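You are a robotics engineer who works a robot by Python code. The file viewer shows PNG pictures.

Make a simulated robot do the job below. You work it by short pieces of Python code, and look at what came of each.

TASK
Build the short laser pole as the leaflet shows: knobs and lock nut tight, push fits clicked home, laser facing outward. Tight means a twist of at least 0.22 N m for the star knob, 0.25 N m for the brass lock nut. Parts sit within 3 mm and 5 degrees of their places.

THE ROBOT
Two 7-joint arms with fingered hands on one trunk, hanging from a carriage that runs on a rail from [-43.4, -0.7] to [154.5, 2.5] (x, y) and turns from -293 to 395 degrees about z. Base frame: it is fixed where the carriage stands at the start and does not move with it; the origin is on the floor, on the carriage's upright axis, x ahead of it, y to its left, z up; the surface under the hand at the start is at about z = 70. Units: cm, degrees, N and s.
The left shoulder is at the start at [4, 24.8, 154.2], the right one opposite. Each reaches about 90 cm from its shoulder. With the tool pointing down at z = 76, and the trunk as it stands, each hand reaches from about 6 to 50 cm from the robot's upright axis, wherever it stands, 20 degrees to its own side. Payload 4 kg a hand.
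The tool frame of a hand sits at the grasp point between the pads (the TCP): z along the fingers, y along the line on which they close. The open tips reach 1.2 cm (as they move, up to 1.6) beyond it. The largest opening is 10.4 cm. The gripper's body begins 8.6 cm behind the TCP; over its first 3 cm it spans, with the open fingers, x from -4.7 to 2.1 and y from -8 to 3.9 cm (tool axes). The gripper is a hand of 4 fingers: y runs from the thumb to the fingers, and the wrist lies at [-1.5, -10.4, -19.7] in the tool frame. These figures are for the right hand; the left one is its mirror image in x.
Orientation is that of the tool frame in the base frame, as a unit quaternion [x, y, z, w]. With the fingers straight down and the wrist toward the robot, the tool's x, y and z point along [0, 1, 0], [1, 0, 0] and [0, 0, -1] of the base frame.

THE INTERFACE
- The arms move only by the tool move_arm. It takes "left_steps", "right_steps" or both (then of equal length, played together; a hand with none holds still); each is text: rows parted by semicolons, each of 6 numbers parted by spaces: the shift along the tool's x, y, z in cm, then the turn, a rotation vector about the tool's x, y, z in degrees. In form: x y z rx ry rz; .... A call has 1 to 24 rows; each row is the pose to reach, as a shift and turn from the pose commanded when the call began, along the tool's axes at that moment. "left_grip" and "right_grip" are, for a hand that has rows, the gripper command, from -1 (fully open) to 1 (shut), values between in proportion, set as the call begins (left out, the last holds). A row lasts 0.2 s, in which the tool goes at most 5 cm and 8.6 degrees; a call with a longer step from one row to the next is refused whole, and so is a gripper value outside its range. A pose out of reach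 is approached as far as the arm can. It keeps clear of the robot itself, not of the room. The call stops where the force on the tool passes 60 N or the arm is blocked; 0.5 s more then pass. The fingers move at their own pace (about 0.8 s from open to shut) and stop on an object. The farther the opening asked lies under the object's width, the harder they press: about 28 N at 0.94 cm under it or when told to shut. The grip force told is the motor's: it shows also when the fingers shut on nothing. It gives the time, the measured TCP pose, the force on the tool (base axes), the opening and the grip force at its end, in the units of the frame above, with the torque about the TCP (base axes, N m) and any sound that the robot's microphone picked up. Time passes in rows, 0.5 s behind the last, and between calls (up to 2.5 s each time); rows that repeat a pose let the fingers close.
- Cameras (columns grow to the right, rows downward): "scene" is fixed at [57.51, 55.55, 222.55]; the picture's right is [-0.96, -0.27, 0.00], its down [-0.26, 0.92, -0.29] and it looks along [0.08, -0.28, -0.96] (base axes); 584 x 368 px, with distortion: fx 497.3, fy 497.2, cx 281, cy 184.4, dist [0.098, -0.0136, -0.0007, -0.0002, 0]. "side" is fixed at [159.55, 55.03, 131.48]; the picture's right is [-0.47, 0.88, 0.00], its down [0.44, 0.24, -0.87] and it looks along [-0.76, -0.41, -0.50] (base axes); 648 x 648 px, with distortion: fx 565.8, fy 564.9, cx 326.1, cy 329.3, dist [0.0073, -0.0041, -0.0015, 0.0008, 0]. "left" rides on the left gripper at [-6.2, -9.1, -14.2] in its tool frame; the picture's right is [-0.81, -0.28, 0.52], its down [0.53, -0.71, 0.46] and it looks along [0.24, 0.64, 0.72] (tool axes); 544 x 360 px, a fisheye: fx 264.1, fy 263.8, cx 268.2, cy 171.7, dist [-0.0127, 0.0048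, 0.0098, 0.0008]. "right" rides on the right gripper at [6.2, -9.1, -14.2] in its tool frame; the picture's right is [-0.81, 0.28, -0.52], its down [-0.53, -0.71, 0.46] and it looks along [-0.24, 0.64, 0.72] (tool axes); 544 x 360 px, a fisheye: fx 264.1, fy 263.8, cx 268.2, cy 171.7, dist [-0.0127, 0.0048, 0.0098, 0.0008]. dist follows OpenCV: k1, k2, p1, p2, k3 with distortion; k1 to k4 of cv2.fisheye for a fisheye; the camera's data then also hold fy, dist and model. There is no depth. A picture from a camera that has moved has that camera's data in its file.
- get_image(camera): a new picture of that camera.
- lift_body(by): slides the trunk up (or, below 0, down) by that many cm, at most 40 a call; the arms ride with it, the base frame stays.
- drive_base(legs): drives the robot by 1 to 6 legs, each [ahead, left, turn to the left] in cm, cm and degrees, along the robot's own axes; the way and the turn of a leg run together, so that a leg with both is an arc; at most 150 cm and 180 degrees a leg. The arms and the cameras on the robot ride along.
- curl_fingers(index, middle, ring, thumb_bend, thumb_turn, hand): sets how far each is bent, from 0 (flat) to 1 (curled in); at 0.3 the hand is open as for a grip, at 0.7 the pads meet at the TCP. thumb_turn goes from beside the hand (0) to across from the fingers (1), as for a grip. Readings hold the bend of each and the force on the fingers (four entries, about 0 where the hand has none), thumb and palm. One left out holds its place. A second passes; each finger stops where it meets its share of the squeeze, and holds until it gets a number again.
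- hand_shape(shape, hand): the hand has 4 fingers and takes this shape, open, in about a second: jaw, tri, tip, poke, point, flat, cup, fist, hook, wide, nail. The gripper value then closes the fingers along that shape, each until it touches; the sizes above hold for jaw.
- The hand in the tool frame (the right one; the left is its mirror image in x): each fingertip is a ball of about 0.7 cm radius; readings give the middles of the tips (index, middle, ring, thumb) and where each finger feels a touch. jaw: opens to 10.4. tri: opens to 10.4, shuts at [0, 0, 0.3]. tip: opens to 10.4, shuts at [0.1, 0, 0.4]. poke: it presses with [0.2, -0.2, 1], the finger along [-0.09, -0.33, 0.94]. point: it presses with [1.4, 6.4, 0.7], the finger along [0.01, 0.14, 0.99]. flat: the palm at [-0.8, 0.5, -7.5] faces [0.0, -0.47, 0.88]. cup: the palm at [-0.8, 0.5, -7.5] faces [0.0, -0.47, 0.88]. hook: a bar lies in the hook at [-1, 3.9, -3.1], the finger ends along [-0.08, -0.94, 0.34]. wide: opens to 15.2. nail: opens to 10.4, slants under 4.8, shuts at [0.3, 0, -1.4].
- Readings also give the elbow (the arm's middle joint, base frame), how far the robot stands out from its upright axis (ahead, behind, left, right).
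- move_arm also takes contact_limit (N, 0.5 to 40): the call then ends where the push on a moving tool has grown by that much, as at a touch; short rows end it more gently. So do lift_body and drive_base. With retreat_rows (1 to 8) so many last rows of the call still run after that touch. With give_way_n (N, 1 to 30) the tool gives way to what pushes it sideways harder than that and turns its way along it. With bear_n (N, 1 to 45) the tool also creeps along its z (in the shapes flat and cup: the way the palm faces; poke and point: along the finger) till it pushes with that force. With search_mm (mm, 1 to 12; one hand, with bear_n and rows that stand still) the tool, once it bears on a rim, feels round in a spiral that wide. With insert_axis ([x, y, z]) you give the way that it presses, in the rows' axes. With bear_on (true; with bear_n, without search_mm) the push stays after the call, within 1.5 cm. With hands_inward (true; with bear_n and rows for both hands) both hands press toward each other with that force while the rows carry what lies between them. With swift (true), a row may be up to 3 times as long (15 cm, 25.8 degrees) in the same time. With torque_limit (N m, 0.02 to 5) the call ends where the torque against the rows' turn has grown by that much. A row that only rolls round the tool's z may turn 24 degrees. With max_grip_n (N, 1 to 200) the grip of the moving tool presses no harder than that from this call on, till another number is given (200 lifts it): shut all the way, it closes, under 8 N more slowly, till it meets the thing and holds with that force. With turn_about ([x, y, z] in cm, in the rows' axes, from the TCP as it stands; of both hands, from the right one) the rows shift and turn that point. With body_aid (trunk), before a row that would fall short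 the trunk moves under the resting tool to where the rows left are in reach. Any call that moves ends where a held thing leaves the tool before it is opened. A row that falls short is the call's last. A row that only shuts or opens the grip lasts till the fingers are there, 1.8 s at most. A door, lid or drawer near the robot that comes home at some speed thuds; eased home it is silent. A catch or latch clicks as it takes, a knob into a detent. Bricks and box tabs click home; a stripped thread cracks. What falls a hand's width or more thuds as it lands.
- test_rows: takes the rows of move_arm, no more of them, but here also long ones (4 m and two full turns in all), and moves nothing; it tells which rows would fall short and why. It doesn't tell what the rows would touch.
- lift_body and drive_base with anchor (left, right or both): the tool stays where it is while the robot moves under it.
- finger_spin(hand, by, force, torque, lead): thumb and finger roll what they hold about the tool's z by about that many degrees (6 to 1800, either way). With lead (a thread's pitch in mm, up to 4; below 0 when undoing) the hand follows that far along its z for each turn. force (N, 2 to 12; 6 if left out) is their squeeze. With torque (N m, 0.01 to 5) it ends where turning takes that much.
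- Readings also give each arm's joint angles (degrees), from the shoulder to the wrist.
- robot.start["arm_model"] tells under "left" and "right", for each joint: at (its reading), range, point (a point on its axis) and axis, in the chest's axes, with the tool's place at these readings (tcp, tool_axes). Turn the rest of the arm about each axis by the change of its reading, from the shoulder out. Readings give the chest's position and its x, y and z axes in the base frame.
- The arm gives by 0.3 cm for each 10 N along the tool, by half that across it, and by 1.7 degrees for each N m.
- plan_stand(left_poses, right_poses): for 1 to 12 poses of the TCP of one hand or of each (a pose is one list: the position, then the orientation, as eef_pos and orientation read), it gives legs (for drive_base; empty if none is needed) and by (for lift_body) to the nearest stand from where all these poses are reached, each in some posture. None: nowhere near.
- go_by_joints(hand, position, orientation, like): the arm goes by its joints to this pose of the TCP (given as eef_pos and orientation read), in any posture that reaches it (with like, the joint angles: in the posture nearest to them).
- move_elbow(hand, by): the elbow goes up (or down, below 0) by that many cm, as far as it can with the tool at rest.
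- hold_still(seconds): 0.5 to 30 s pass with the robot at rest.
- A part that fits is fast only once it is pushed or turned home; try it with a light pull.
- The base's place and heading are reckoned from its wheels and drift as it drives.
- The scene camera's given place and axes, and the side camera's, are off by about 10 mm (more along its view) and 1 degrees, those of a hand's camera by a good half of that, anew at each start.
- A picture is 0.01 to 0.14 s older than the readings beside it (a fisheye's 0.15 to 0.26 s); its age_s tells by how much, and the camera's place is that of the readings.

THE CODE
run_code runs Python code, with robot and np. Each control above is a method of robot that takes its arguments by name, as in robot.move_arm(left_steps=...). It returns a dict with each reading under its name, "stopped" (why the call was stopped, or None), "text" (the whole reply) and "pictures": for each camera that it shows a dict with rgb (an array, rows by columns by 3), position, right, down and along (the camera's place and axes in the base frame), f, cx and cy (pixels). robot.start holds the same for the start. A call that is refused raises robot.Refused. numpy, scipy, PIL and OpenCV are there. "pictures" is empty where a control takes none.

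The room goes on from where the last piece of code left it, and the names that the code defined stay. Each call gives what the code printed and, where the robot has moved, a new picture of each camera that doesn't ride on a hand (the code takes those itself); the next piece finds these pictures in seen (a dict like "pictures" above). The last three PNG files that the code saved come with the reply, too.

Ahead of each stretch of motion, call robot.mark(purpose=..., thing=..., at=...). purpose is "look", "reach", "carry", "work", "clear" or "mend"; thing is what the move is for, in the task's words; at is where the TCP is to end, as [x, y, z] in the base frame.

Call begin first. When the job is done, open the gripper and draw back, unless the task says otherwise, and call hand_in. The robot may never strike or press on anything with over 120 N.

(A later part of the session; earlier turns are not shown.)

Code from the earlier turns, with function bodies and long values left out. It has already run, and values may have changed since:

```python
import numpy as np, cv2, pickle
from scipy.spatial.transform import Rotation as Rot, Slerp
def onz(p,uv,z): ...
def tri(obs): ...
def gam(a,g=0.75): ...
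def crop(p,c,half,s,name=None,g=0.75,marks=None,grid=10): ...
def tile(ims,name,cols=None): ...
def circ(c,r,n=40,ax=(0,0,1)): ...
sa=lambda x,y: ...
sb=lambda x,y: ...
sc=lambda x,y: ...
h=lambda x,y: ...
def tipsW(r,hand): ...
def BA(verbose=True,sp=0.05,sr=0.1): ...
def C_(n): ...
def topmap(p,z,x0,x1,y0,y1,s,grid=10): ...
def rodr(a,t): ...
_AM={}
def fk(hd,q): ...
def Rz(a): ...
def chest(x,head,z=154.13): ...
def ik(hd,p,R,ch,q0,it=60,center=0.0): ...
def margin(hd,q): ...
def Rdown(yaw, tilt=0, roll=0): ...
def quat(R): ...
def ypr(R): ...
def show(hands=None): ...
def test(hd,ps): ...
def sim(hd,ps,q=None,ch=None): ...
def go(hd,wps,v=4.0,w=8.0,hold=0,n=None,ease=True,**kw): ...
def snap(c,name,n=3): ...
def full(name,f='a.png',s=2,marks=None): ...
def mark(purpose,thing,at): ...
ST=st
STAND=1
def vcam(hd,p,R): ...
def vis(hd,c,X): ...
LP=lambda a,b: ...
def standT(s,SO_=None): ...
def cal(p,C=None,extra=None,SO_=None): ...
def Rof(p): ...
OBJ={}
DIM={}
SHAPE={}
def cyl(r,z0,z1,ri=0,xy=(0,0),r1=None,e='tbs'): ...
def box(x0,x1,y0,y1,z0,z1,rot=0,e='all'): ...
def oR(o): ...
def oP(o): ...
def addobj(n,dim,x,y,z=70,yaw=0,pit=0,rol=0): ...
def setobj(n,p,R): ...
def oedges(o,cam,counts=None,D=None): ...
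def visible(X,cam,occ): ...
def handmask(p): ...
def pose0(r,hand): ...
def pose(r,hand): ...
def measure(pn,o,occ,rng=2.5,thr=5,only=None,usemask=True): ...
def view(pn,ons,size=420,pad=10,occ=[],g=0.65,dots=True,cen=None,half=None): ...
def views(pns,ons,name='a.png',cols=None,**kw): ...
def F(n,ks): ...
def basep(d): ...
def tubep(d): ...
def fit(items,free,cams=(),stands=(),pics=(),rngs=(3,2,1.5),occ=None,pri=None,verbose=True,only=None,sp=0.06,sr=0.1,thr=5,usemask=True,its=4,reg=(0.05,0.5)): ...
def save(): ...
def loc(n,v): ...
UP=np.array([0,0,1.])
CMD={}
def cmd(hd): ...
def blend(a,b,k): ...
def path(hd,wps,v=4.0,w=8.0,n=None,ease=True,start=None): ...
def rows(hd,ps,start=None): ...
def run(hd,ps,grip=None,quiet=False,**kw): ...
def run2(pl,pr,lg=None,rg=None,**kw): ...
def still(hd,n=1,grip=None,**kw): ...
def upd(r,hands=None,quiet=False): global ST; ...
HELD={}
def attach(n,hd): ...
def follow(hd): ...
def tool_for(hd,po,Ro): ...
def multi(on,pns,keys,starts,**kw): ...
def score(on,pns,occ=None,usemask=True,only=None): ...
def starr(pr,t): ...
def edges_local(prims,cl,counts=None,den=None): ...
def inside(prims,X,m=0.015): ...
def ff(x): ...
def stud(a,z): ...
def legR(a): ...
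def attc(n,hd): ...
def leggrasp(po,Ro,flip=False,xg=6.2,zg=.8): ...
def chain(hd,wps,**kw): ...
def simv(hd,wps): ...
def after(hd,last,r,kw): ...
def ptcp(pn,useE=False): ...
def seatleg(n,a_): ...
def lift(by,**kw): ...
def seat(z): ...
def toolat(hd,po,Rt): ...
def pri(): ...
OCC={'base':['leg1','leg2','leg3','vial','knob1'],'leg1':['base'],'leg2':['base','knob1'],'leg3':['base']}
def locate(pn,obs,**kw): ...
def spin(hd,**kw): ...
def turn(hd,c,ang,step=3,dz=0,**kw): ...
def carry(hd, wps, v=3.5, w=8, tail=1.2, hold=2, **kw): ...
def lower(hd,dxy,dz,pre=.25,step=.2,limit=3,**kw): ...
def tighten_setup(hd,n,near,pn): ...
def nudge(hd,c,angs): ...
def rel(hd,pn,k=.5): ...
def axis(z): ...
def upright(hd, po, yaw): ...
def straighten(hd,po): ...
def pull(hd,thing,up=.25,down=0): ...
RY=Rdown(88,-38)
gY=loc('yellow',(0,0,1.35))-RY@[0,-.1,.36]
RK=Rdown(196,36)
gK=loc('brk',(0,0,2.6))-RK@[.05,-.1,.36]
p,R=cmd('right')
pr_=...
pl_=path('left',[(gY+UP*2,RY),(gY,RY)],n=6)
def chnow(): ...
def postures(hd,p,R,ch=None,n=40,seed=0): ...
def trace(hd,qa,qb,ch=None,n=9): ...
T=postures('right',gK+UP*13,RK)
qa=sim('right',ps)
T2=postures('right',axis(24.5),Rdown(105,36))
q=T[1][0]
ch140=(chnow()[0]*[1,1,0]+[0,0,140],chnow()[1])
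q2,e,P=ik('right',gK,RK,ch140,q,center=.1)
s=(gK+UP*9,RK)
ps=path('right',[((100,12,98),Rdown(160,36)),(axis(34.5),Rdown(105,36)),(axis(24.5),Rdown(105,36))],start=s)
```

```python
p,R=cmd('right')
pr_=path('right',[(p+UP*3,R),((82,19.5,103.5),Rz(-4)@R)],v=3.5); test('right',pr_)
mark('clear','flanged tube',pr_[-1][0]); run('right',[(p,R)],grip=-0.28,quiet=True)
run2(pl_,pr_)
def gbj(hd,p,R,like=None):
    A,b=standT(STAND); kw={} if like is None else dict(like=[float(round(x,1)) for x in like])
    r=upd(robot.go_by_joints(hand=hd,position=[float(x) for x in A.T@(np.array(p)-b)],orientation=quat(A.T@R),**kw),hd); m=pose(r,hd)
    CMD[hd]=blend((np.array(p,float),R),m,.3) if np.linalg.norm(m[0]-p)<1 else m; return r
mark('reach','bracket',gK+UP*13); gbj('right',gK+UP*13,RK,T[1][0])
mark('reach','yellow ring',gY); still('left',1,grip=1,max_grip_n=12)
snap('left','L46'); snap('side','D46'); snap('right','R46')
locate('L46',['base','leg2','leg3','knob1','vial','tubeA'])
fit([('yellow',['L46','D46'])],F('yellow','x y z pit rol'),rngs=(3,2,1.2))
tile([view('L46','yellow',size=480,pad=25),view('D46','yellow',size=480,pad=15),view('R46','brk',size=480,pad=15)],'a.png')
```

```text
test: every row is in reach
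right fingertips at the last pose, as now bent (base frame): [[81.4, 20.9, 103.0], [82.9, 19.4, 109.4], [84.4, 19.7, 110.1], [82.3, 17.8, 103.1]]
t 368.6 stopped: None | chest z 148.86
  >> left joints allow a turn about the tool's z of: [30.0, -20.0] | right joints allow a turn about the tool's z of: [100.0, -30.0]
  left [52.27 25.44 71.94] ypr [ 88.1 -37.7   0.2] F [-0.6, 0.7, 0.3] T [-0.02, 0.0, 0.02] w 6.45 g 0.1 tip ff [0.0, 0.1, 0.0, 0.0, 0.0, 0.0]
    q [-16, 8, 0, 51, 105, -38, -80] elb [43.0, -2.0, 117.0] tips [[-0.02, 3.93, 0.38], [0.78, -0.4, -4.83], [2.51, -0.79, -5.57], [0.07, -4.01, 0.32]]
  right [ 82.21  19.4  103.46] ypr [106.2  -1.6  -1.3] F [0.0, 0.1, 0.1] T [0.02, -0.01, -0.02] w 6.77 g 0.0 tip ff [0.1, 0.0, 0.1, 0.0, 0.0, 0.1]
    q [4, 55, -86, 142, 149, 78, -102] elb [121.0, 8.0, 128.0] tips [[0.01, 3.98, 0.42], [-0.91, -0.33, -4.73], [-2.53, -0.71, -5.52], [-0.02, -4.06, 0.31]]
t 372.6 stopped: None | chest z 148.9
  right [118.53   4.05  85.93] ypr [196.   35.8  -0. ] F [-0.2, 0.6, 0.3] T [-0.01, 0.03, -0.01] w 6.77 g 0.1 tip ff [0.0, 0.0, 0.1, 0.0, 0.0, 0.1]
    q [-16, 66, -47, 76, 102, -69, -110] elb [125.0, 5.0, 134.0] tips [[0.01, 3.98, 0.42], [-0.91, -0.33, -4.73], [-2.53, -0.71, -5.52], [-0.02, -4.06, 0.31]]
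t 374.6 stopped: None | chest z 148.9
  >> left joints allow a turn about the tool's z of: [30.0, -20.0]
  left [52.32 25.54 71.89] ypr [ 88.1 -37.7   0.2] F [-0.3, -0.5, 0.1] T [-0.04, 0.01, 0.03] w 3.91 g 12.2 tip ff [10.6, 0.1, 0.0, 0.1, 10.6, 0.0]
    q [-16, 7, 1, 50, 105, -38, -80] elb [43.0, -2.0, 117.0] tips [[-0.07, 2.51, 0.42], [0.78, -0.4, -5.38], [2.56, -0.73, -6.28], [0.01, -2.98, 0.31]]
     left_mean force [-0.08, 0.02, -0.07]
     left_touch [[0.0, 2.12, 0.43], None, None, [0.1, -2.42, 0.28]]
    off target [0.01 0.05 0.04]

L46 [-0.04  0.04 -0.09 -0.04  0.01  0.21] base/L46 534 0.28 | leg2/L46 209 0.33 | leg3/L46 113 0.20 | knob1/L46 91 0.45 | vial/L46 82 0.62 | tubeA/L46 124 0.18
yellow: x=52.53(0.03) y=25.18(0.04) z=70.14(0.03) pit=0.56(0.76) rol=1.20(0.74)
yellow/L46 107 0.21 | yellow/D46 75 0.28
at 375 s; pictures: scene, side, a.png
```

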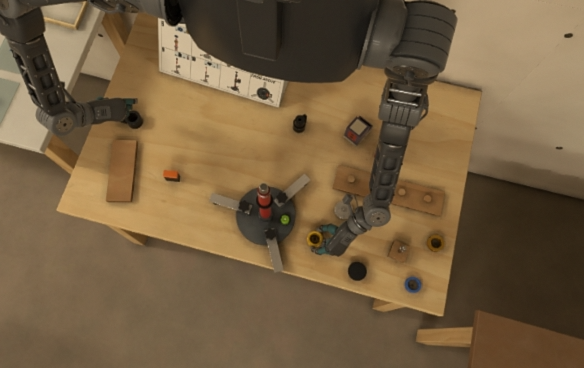

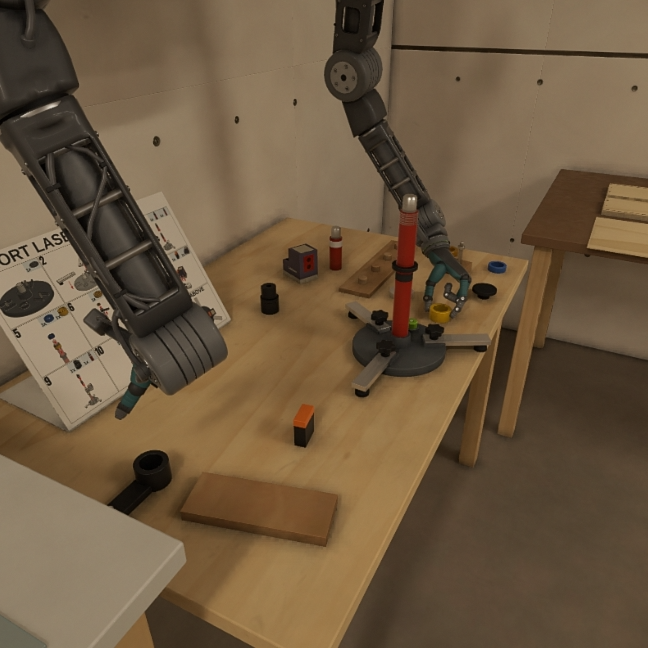

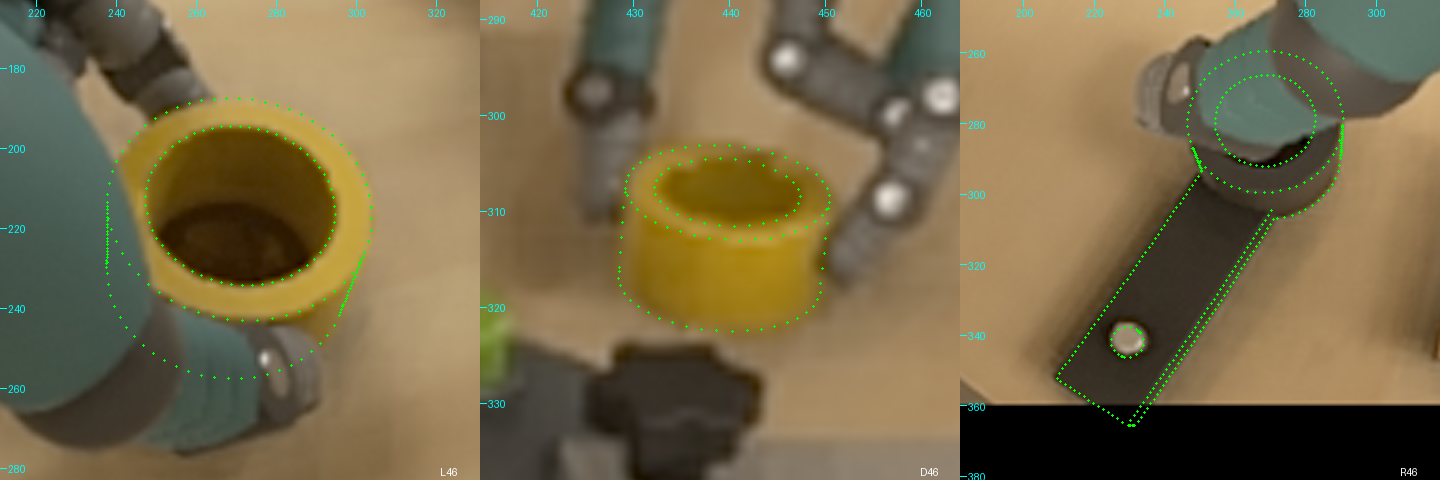

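```python
OBJ['yellow'].update(pit=0.2,rol=0.4); rel('left','L46'); attc('yellow','left'); print(HELD['left'][1])
ZB=18.0; ZTOP=ZB+13.38
def yawed(hd,po,dyaw):
    n,t,Q=HELD[hd]; p,R0_=cmd(hd); zax=R0_@Q[:,2]; R=Rz(dyaw)@Rot.from_rotvec(np.cross(zax,UP)).as_matrix()@R0_
    return np.array(po)-R@t,R
p,R=cmd('left')
for dy in(0,-20,-35,15):
    hv,Rh=yawed('left',axis(ZTOP+.6),dy)
    ps=carry('left',[(p+UP*6,R),((57,24.5,96),Rz(dy*.7)@R),(hv+[-4.5,.5,1.4],Rh),(hv,Rh)],v=4,tail=1)
    dn=path('left',[(hv-UP*13.5,Rh)],start=ps[-1])
    print(dy,end=' '); q=sim('left',ps); sim('left',dn,q); test('left',ps+dn)
```

```text
[ 0.76 -0.18  1.51]
0 sim err 0.01 margin 7 elbow ymin -19 [-47.  22. -26. 133.   8. -33.  35.] [ 37. -17. 126.]
sim err 0.01 margin 14 elbow ymin -15 [-35.  24. -34. 107.   4. -15.  46.] [ 35. -11. 123.]
test: every row is in reach
left fingertips at the last pose, as now bent (base frame): [[69.1, 24.9, 90.0], [64.8, 22.2, 94.1], [62.9, 21.9, 93.7], [68.8, 19.4, 90.1]]
-20 sim err 0.01 margin 10 elbow ymin -11 [-29.  39. -33. 131.  31. -37.  26.] [ 28.  -7. 125.]
sim err 0.01 margin 17 elbow ymin -6 [-15.  39. -51. 105.  36. -16.  24.] [ 29.  -1. 122.]
test: every row is in reach
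left fingertips at the last pose, as now bent (base frame): [[70.0, 24.7, 90.0], [65.0, 23.6, 94.1], [63.2, 24.0, 93.7], [67.9, 19.6, 90.1]]
-35 sim err 0.00 margin 14 elbow ymin -10 [-15.  44. -41. 127.  50. -41.  12.] [ 26.  -0. 125.]
sim err 0.00 margin 20 elbow ymin 0 [ -4.  40. -57. 101.  65. -24.  -6.] [ 28.   3. 122.]
test: every row is in reach
left fingertips at the last pose, as now bent (base frame): [[70.6, 24.4, 90.0], [65.5, 24.6, 94.1], [63.9, 25.5, 93.7], [67.3, 20.0, 90.1]]
15 sim err 0.01 margin 3 elbow ymin -23 [-58.   7. -25. 133.  -9. -27.  42.] [ 45. -22. 129.]
sim err 0.00 margin 10 elbow ymin -21 [-45.   9. -24. 106. -18. -11.  58.] [ 44. -17. 124.]
test: every row is in reach
left fingertips at the last pose, as now bent (base frame): [[68.4, 24.8, 90.0], [64.9, 21.1, 94.1], [63.2, 20.3, 93.7], [69.6, 19.4, 90.1]]
at 375 s; pictures: scene, side
```

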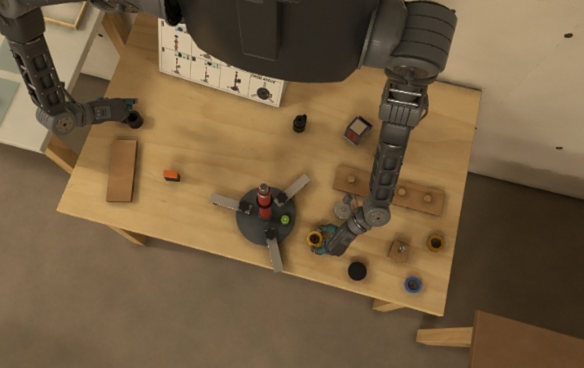

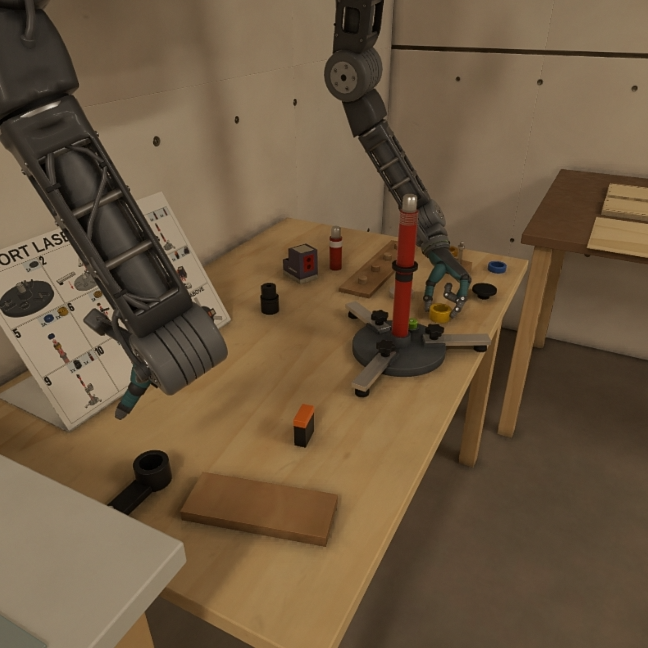

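```python
hv,Rh=yawed('left',axis(ZTOP+.7),-20)
ps=carry('left',[(p+UP*6,R),((57,24.5,96),Rz(-14)@R),(hv+[-4.8,.5,1.4],Rh),(hv,Rh)],v=4,tail=1)
mark('carry','yellow ring',hv); run('left',ps); follow('left')
snap('left','L47'); snap('side','D47'); snap('scene','S47')
for k_ in('base','leg1','leg2','leg3','knob1','knob2','knob3','vial','tubeA','tubeB'): OCC[k_]=list(set(OCC.get(k_,[])+['yellow']))
locate('L47',['base','leg1','leg3','knob2','knob3','tubeA','tubeB'])
fit([('tubeB',['L47','D47','D46'])],F('tubeB','x y z'),occ=OCC,rngs=(2,1.5))
multi('yellow',['L47','D47','S47'],'x y z pit rol',[{},dict(x=.3),dict(x=-.3),dict(y=.3),dict(y=-.3)],rngs=(3,2))
print('ring - spigot',oP(OBJ['yellow'])-loc('tubeB',(0,0,13.38)),'axis',oR(OBJ['yellow'])[:,2].round(3))
tile([view('L47',['yellow','tubeB'],size=520,occ=['yellow','tubeB']),view('D47',['yellow','tubeB'],size=520,occ=['yellow','tubeB'],half=35,cen=axis(31)),view('S47',['yellow','tubeB'],size=520,occ=['yellow','tubeB'],half=25,cen=axis(30))],'a.png')
```

```text
t 377.7 stopped: None | chest z 148.91
  >> left joints allow a turn about the tool's z of: [300.0, -40.0]
  left [ 68.71  22.57 103.95] ypr [ 68.  -38.1   0.2] F [0.2, -0.9, 0.4] T [-0.01, -0.01, 0.03] w 3.91 g 12.6 tip ff [10.5, 0.1, 0.1, 0.0, 10.4, 0.0]
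    q [-39, 22, -21, 131, 38, -48, 4] elb [37.0, -13.0, 123.0] tips [[-0.07, 2.51, 0.42], [0.88, -0.28, -5.91], [2.51, -0.49, -6.48], [-0.01, -2.84, 0.25]]
     left_touch [[-0.02, 2.19, 0.44], None, None, [0.18, -2.39, 0.34]]
    off target [-0.04  0.07  0.06]

L47 [0.01 0.04 0.03 0.   0.12 0.05] base/L47 304 0.44 | leg1/L47 138 0.28 | leg3/L47 27 0.20 | knob2/L47 44 0.64 | knob3/L47 56 0.27 | tubeA/L47 74 0.48 | tubeB/L47 147 0.43
tubeB: x=68.96(0.02) y=22.17(0.01) z=88.12(0.02)
tubeB/L47 149 0.41 | tubeB/D47 192 0.26 | tubeB/D46 199 0.29
yellow: x=69.00(0.03) y=22.28(0.02) z=102.31(0.02) pit=-0.52(0.57) rol=1.85(0.57)
yellow/L47 106 0.22 | yellow/D47 79 0.62 | yellow/S47 58 0.40
ring - spigot [0.04 0.11 0.81] axis [-0.02 -0.03  1.  ]
at 378 s; pictures: scene, side, a.png
```

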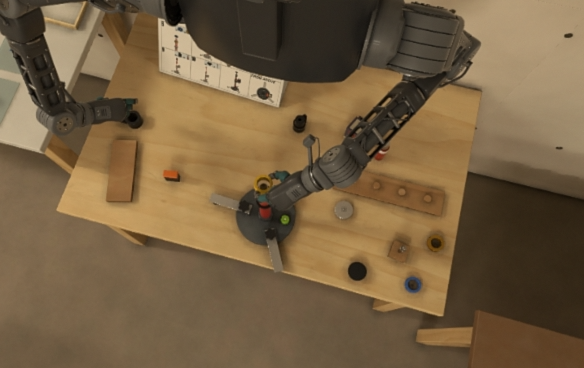

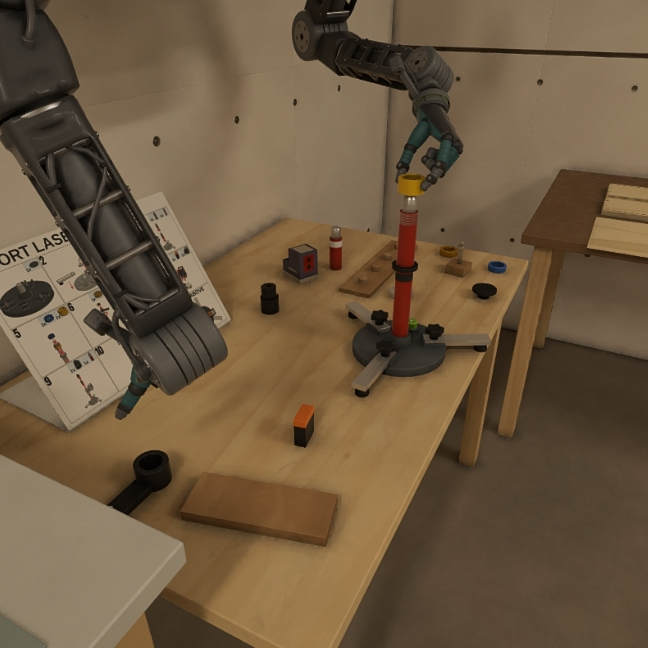

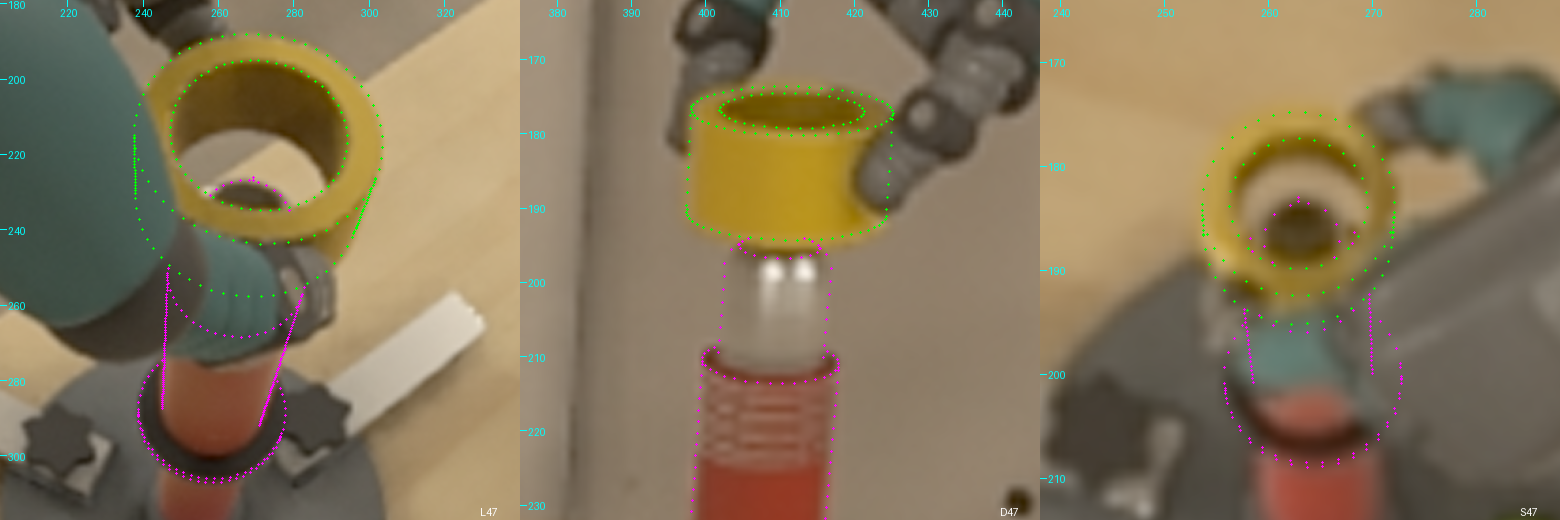

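```python
DIM['yellow']['h']=2.42; OBJ['yellow']['z']-=.07
fit([('yellow',['L47','D47','S47'])],F('yellow','x y z pit rol'),rngs=(2,1.2))
OBJ['yellow']['pit']*=.5; OBJ['yellow']['rol']*=.5
attc('yellow','left'); AX=oP(OBJ['tubeB'])*[1,1,0]; zb=OBJ['tubeB']['z']
a=straighten('left',AX+UP*(zb+12.8)); b=straighten('left',AX+UP*(zb+10.0)); c=straighten('left',AX+UP*(zb+.5-.25))
ps=path('left',[a],n=3,ease=False)+path('left',[b],n=7,ease=False,start=a)+path('left',[c],n=12,ease=False,start=b)
mark('carry','yellow ring',c[0]); r=run('left',ps,contact_limit=4); follow('left'); print('above flange',OBJ['yellow']['z']-zb-.5)
snap('left','L48'); snap('side','D48')
tile([view('L48',['yellow','tubeB'],size=520,occ=['yellow','tubeB']),view('D48',['yellow','tubeB'],size=520,occ=['yellow','tubeB'],half=60,cen=axis(25))],'a.png')
```

```text
yellow: x=69.00(0.03) y=22.28(0.02) z=102.21(0.02) pit=-0.27(0.58) rol=1.55(0.58)
yellow/L47 107 0.23 | yellow/D47 81 0.41 | yellow/S47 58 0.41
t 380.2 stopped: stopped in row 10 (left hand): the force on the tool changed by as much as was asked; the commanded pose now lies on the row's line, as far along as the tool got | chest z 148.88
  >> left joints allow a turn about the tool's z of: [300.0, -40.0] | stopped in row 10 (left hand): the force on the tool changed by as much as was asked; the commanded pose now lies on the row's line, as far along as the tool got
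  left [ 68.94  22.37 100.7 ] ypr [ 68.9 -37.8   1.5] F [-0.4, 0.1, 1.3] T [-0.02, -0.05, -0.02] w 4.0 g 12.0 tip ff [10.9, 0.0, 0.0, 0.1, 10.7, 0.0]
    q [-38, 21, -22, 126, 40, -45, 1] elb [37.0, -12.0, 123.0] tips [[0.02, 2.38, 0.39], [0.88, -0.28, -5.91], [2.51, -0.39, -6.53], [-0.04, -2.98, 0.36]]
     left_touch [[-0.09, 2.01, 0.37], None, None, [0.17, -2.46, 0.22]]
    off target [ 0.23 -0.07 10.63]
above flange 10.374271290266165
at 380 s; pictures: scene, side, a.png
```

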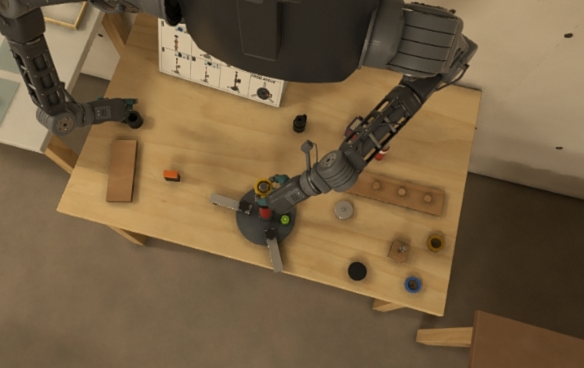

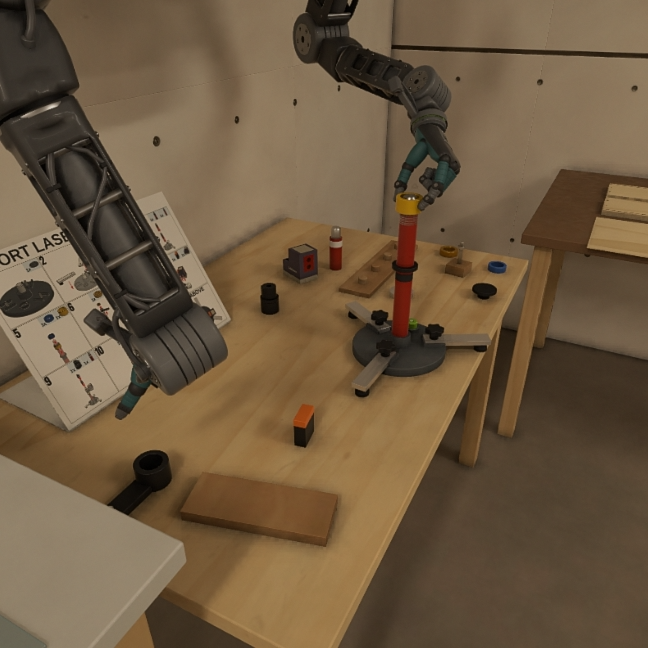

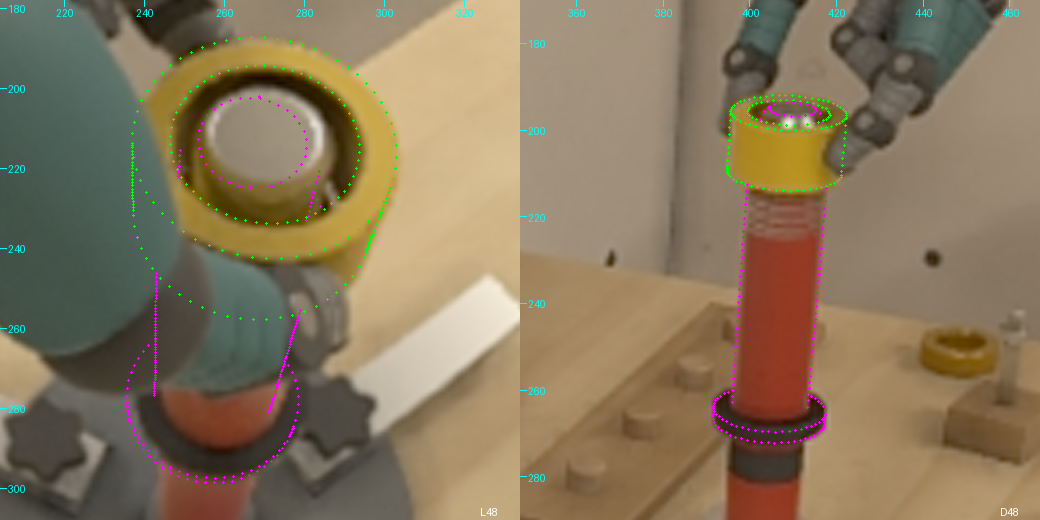

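```python
locate('L48',['base','leg1','leg3','knob3','tubeA','tubeB'])
tb=dict(OBJ['tubeB'])
fit([('yellow',['L48','D48'])],F('yellow','x y z pit rol'),occ={'yellow':['tubeB']},rngs=(3,2,1.2))
SHAPE['spig']=lambda d:[cyl(d['sr'],-2.7,-d['c'],e='s'),cyl(d['sr'],-d['c'],0,r1=d['r1'],e='tb')]; DIM['spig']=dict(sr=1.22,c=.25,r1=.95); addobj('spig','spig',*loc('tubeB',(0,0,13.38)))
fit([('spig',['L48','D48','D47','D46'])],F('spig','x y z')+['@spig.r1'],occ={'spig':['yellow']},rngs=(2.5,1.5,1.2))
print('ring bottom - spigot axis',oP(OBJ['yellow'])-oP(OBJ['spig']),'axis',oR(OBJ['yellow'])[:,2].round(3))
tile([view('L48',['yellow','spig'],size=600,occ=['yellow','spig']),view('D48',['yellow','spig'],size=600,occ=['yellow','spig'])],'a.png')
```

```text
L48 [-0.12 -0.   -0.    0.07  0.12  0.12] base/L48 317 0.40 | leg1/L48 144 0.29 | leg3/L48 37 0.24 | knob3/L48 55 0.38 | tubeA/L48 84 0.81 | tubeB/L48 126 0.42
yellow: x=69.04(0.03) y=22.11(0.02) z=98.92(0.02) pit=0.67(0.57) rol=0.43(0.57)
yellow/L48 105 0.20 | yellow/D48 80 0.36
spig: x=69.06(0.01) y=22.20(0.01) z=101.52(0.02)
@spig: r1=1.01(0.01)
spig/L48 135 0.24 | spig/D48 38 0.34 | spig/D47 39 0.42 | spig/D46 37 0.21
ring bottom - spigot axis [-0.03 -0.1  -2.6 ] axis [ 0.01 -0.01  1.  ]
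at 380 s; pictures: a.png
```

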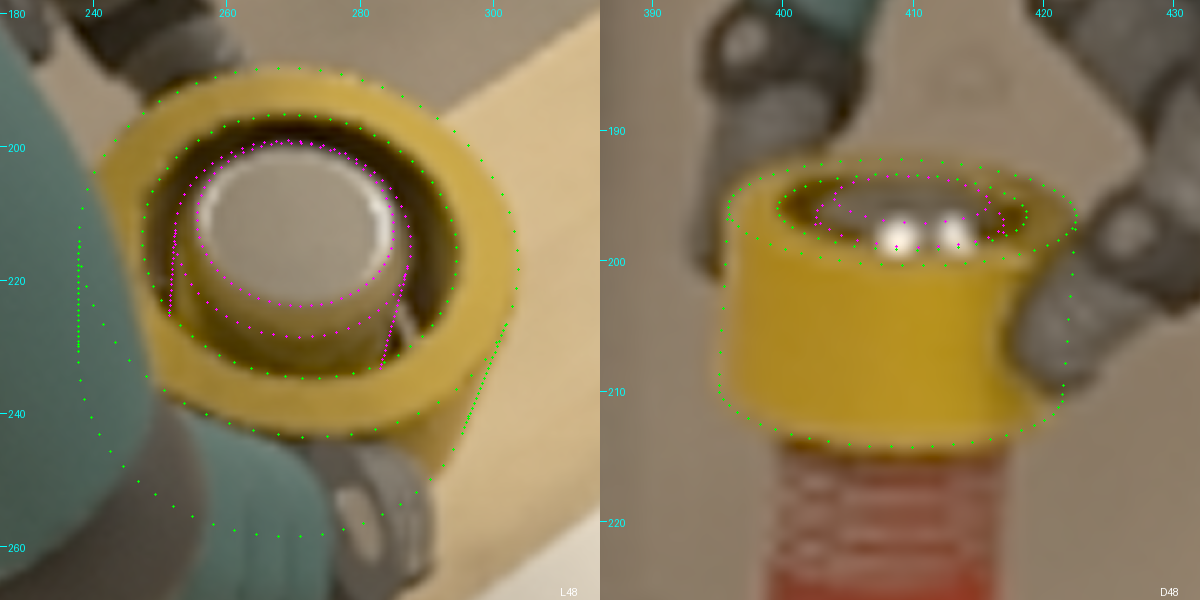

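```python
p,R=cmd('left'); d=np.array([-.05,.12,0])
ps=[(p+d+UP*.05,R),(p+d*1.2-UP*.05,R),(p+d-UP*.2,R),(p+d-UP*.4,R),(p+d-UP*.7,R),(p+d-UP*1.1,R)]+[(p+d-UP*z,R) for z in np.linspace(1.1,10.55,13)[1:]]
r=run('left',ps,contact_limit=4.5); dd=pose(r,'left')[0]-p; print(dd)
snap('left','L49'); snap('side','D49')
setobj('yellow',oP(OBJ['yellow'])+dd,np.eye(3))
tile([view('L49',['yellow','tubeB'],size=520,occ=['yellow','tubeB']),view('D49',['yellow','tubeB'],size=520,occ=['yellow','tubeB'],half=60,cen=axis(25))],'a.png')
```

```text
t 381.8 stopped: stopped in row 5 (left hand): the force on the tool changed by as much as was asked; the commanded pose now lies on the row's line, as far along as the tool got | chest z 148.89
  >> left joints allow a turn about the tool's z of: [220.0, -40.0] | stopped in row 5 (left hand): the force on the tool changed by as much as was asked; the commanded pose now lies on the row's line, as far along as the tool got
  left [ 68.58  22.48 100.49] ypr [ 68.7 -37.8   1.3] F [0.1, -0.5, 1.4] T [0.02, -0.05, 0.03] w 3.95 g 11.5 tip ff [11.2, 0.0, 0.1, 0.0, 11.3, 0.0]
    q [-38, 21, -22, 125, 40, -45, 1] elb [37.0, -13.0, 123.0] tips [[0.02, 2.38, 0.39], [0.88, -0.28, -5.91], [2.51, -0.39, -6.53], [-0.04, -2.98, 0.36]]
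     left_touch [[-0.03, 1.99, 0.4], None, None, [0.09, -2.57, 0.18]]
    off target [-0.31 -0.01 10.34]
[-0.36  0.11 -0.21]
at 382 s; pictures: scene, side, a.png
```

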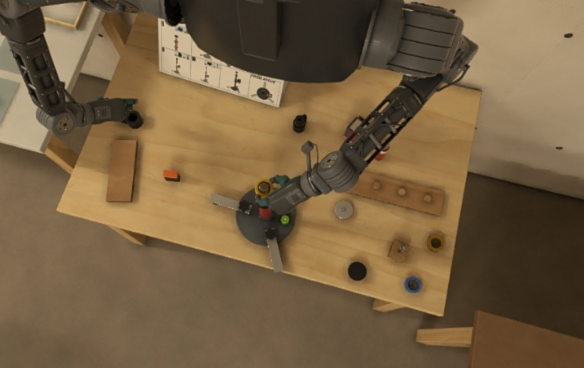

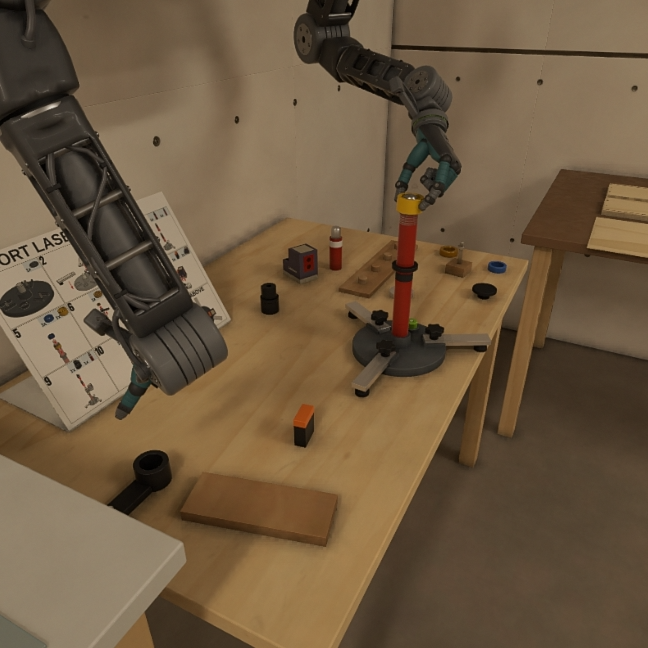

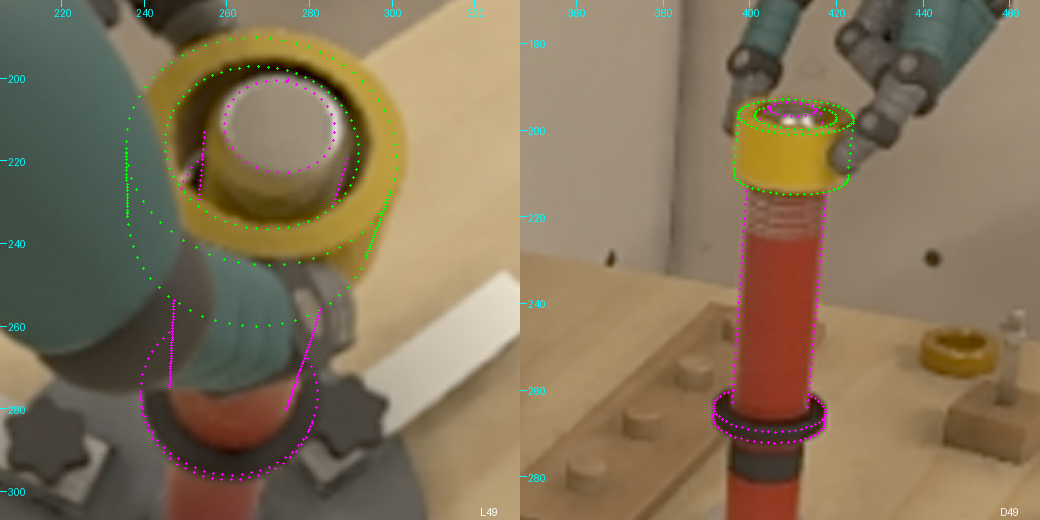

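```python
locate('L49',['base','leg1','leg3','knob3','tubeA','spig'])
fit([('yellow',['L49','D49'])],F('yellow','x y z pit rol'),occ={'yellow':['tubeB']},rngs=(3,2,1.2))
fit([('spig',['L49','D49'])],F('spig','x y z'),occ={'spig':['yellow']},rngs=(2.5,1.5,1.2))
e=oP(OBJ['yellow'])-oP(OBJ['spig']); print('ring bottom - spigot axis',e,'axis',oR(OBJ['yellow'])[:,2].round(3))
p,R=cmd('left'); dn=(R.T@(-UP)).round(4).tolist()
r=run('left',[(p,R)]*3,bear_n=4,search_mm=3,insert_axis=dn); print(pose(r,'left')[0]-p)
```

```text
L49 [ 0.07 -0.03 -0.01  0.12  0.07  0.09] base/L49 320 0.42 | leg1/L49 147 0.29 | leg3/L49 36 0.18 | knob3/L49 53 0.34 | tubeA/L49 83 0.70 | spig/L49 135 0.27
yellow: x=68.92(0.03) y=22.20(0.03) z=98.86(0.02) pit=-1.59(0.64) rol=0.34(0.56)
yellow/L49 109 0.26 | yellow/D49 74 0.32
spig: x=69.04(0.02) y=22.19(0.02) z=101.55(0.03)
spig/L49 134 0.26 | spig/D49 36 0.17
ring bottom - spigot axis [-0.12  0.01 -2.69] axis [-0.03 -0.01  1.  ]
t 391.8 stopped: None | chest z 148.89
  >> left joints allow a turn about the tool's z of: [200.0, -40.0] | the left tool went since the first touch: [0.04, 0.03, -5.05]
  left [68.74 22.5  95.63] ypr [ 70.3 -38.1   3.7] F [1.6, 0.4, -0.3] T [0.01, -0.02, 0.04] w 3.88 g 12.1 tip ff [11.0, 0.0, 0.0, 0.0, 10.6, 0.0]
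    q [-34, 21, -24, 116, 43, -41, -2] elb [37.0, -11.0, 121.0] tips [[0.04, 2.6, 0.46], [0.88, -0.28, -5.91], [2.51, -0.39, -6.53], [-0.04, -2.98, 0.36]]
     left_mean force [0.39, -0.12, 0.66]
     left_touch [[0.01, 2.07, 0.37], None, None, [-0.01, -2.39, 0.22]]
    off target [ 0.16  0.02 -4.86]
[ 0.16  0.02 -4.86]
at 392 s; pictures: scene, side
```

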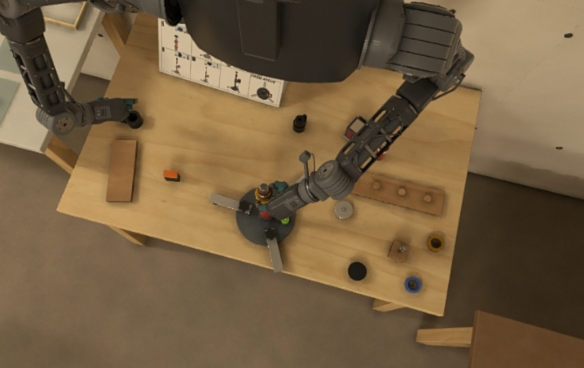

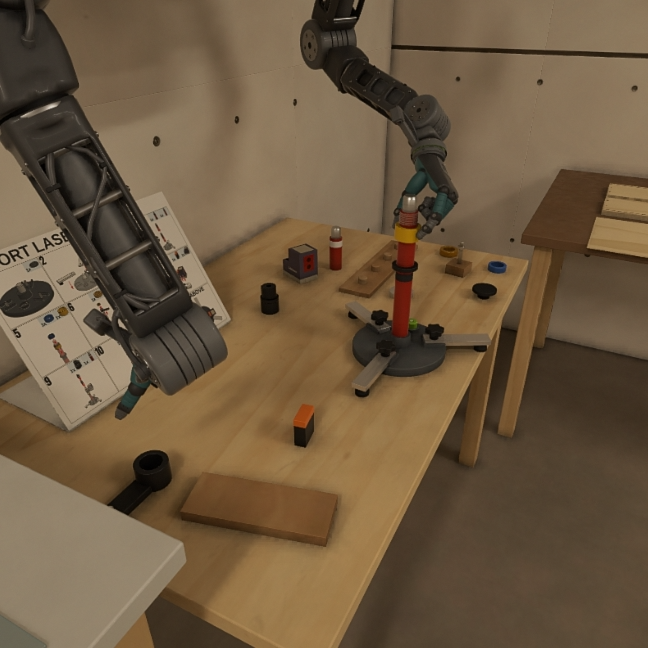

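```python
p,R=cmd('left')
r=go('left',[(p-UP*5.6,R)],n=12,ease=False,contact_limit=5); print(pose(r,'left')[0]-p)
snap('left','L50'); snap('side','D50')
setobj('yellow',AX+UP*(zb+.55),np.eye(3))
fit([('yellow',['D50'])],F('yellow','z'),occ={'yellow':['tubeB']},rngs=(3,2,1.2))
tile([view('L50',['yellow','tubeB'],size=520,occ=['yellow','tubeB']),view('D50',['yellow','tubeB'],size=520,occ=['yellow','tubeB'],half=60,cen=axis(25))],'a.png')
```

```text
t 394.9 stopped: stopped in row 12 (left hand): the force on the tool changed by as much as was asked; the commanded pose now lies on the row's line, as far along as the tool got | chest z 148.88
  >> left joints allow a turn about the tool's z of: [190.0, -40.0] | stopped in row 12 (left hand): the force on the tool changed by as much as was asked; the commanded pose now lies on the row's line, as far along as the tool got
  left [68.91 22.5  90.69] ypr [ 70.1 -38.1   3.5] F [-0.3, 0.5, 1.8] T [0.03, 0.0, 0.01] w 3.9 g 11.8 tip ff [11.6, 0.1, 0.0, 0.1, 11.0, 0.0]
    q [-30, 21, -27, 106, 49, -34, -8] elb [37.0, -9.0, 121.0] tips [[-0.02, 2.39, 0.41], [0.88, -0.28, -5.91], [2.51, -0.39, -6.53], [-0.04, -2.98, 0.36]]
     left_touch [[-0.07, 1.98, 0.43], None, None, [-0.05, -2.49, 0.3]]
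    off target [0.17 0.   0.66]
[ 0.17  0.   -4.94]
yellow: z=88.87(0.03)
yellow/D50 54 0.22
at 395 s; pictures: scene, side, a.png
```

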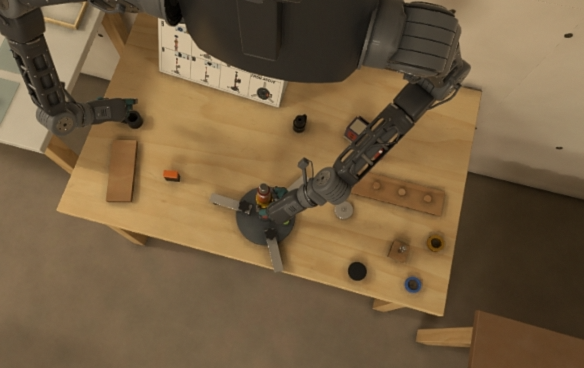

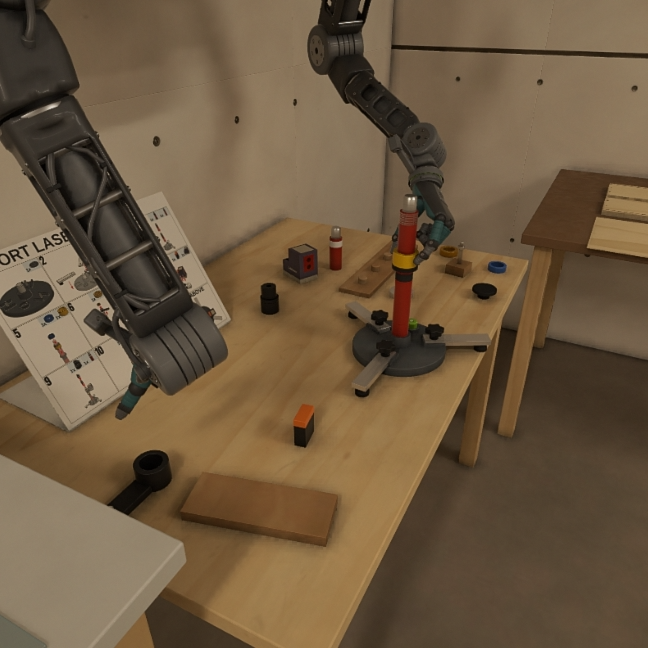

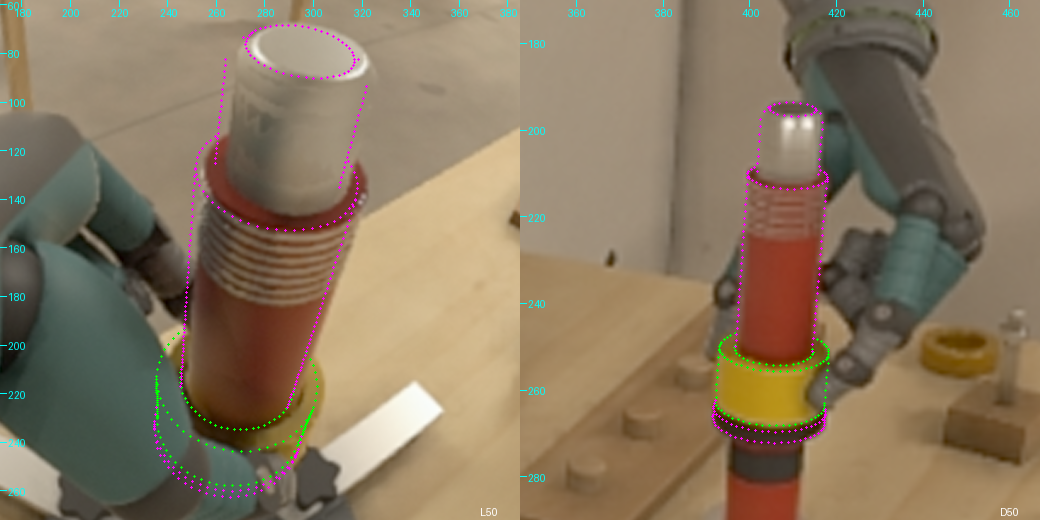

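```python
locate('L50',['base','leg1','leg3','spig','tubeB'],verbose=False)
RU=Rdown(120,-36); gU=loc('blue',(0,0,.95))-RU@[0,-.15,.36]
p,R=cmd('left')
pl_=carry('left',[(p+[-4.7,1.7,.6],R),((45,28,90),Rdown(95,-37)),(gU+UP*12.5,RU)],v=4.3,tail=1.2,hold=1)
q=sim('left',pl_); test('left',pl_)
q2,e,P=ik('left',gU,RU,ch140,q,center=.1); print(q2.round(0),e,P[[3,5]].round(0))
```

```text
sim err 0.01 margin 25 elbow ymin -11 [-23.  18.  30.  66.  95. -41. -45.] [ 36.  -5. 120.]
test: every row is in reach
left fingertips at the last pose, as now bent (base frame): [[19.7, 32.5, 83.6], [17.3, 28.0, 88.2], [15.8, 27.0, 87.7], [22.3, 27.7, 83.6]]
[-12.  12.  42.  54.  85. -49. -55.] 0.002356499497720473 [[ 38.  -0. 109.]
 [ 15.  15.  86.]]
at 395 s; pictures: scene, side
```

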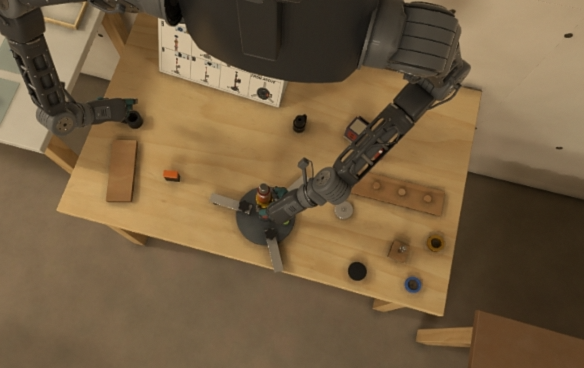

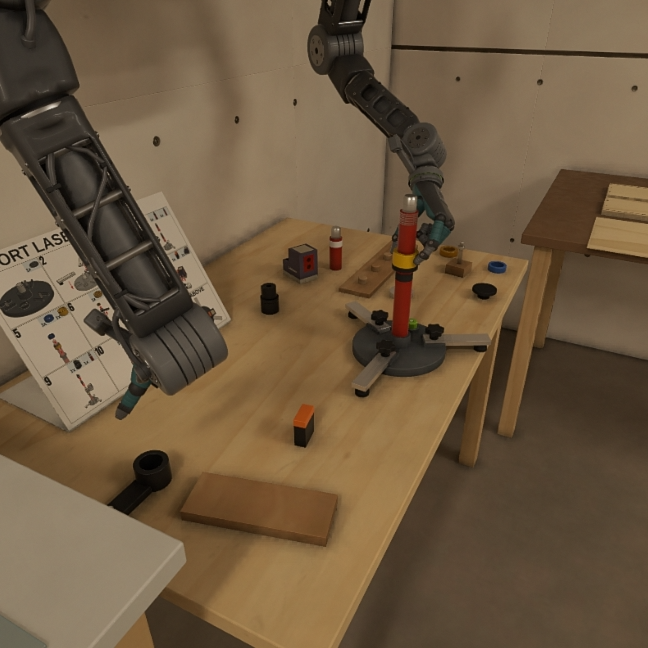

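```python
mark('clear','yellow ring',pl_[1][0]); run('left',[(p,R)],grip=-0.22,quiet=True)
mark('reach','blue ring',gU); run('left',pl_,quiet=True)
lift(-9)
snap('left','L51'); snap('right','R51'); snap('side','D51'); snap('scene','S51')
fit([('yellow',['D51'])],F('yellow','z'),occ={'yellow':['tubeB']},rngs=(3,2,1.2))
u0=oP(OBJ['blue']); fit([('blue',['L51'])],F('blue','x y'),rngs=(4,2,1.2)); print(u0)
k0=oP(OBJ['brk']); fit([('brk',['R51','R46'])],F('brk','x y yaw')+F('@brk','L w px pr pz'),rngs=(4,2,1.2)); print(k0)
tile([view('L51','blue',size=480,pad=40),view('R51','brk',size=480,pad=15),view('D51',['yellow','tubeB'],size=480,half=28,cen=axis(20),dots=False)],'a.png')
full('L51','b.png')
```

```text
t 401.1 stopped: None | chest z 139.88
  left [20.78 30.18 75.2 ] ypr [119.8 -35.6   0.2] F [0.0, 0.2, 0.4] T [-0.02, 0.01, 0.0] w 6.43 g 0.1 tip ff [0.1, 0.0, 0.0, 0.0, 0.0, 0.0]
    q [-27, 28, 17, 67, 112, -32, -47] elb [31.0, -6.0, 113.0] tips [[0.0, 3.95, 0.36], [0.74, -0.43, -4.64], [2.49, -0.62, -5.63], [0.0, -4.06, 0.28]]
  right [118.4    4.33  77.15] ypr [196.   35.8  -0. ] F [0.6, -0.1, 0.0] T [0.0, 0.02, 0.02] w 6.77 g 0.0 tip ff [0.0, 0.0, 0.1, 0.1, 0.0, 0.1]
    q [-16, 65, -47, 76, 102, -69, -110] elb [125.0, 5.0, 124.0] tips [[0.01, 3.98, 0.42], [-0.91, -0.33, -4.73], [-2.53, -0.71, -5.52], [-0.02, -4.06, 0.31]]
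yellow: z=88.88(0.03)
yellow/D51 100 0.36
blue: x=21.32(0.02) y=30.01(0.02)
blue/L51 69 0.50
[21.17 30.06 70.16]
brk: x=118.63(0.01) y=3.93(0.01) yaw=1.02(0.10)
@brk: L=10.72(0.02) w=2.87(0.01) px=8.18(0.02) pr=0.51(0.01) pz=2.12(0.07)
brk/R51 236 0.17 | brk/R46 205 0.60
[118.65   3.97  70.16]
at 401 s; pictures: scene, side, a.png, b.png
```

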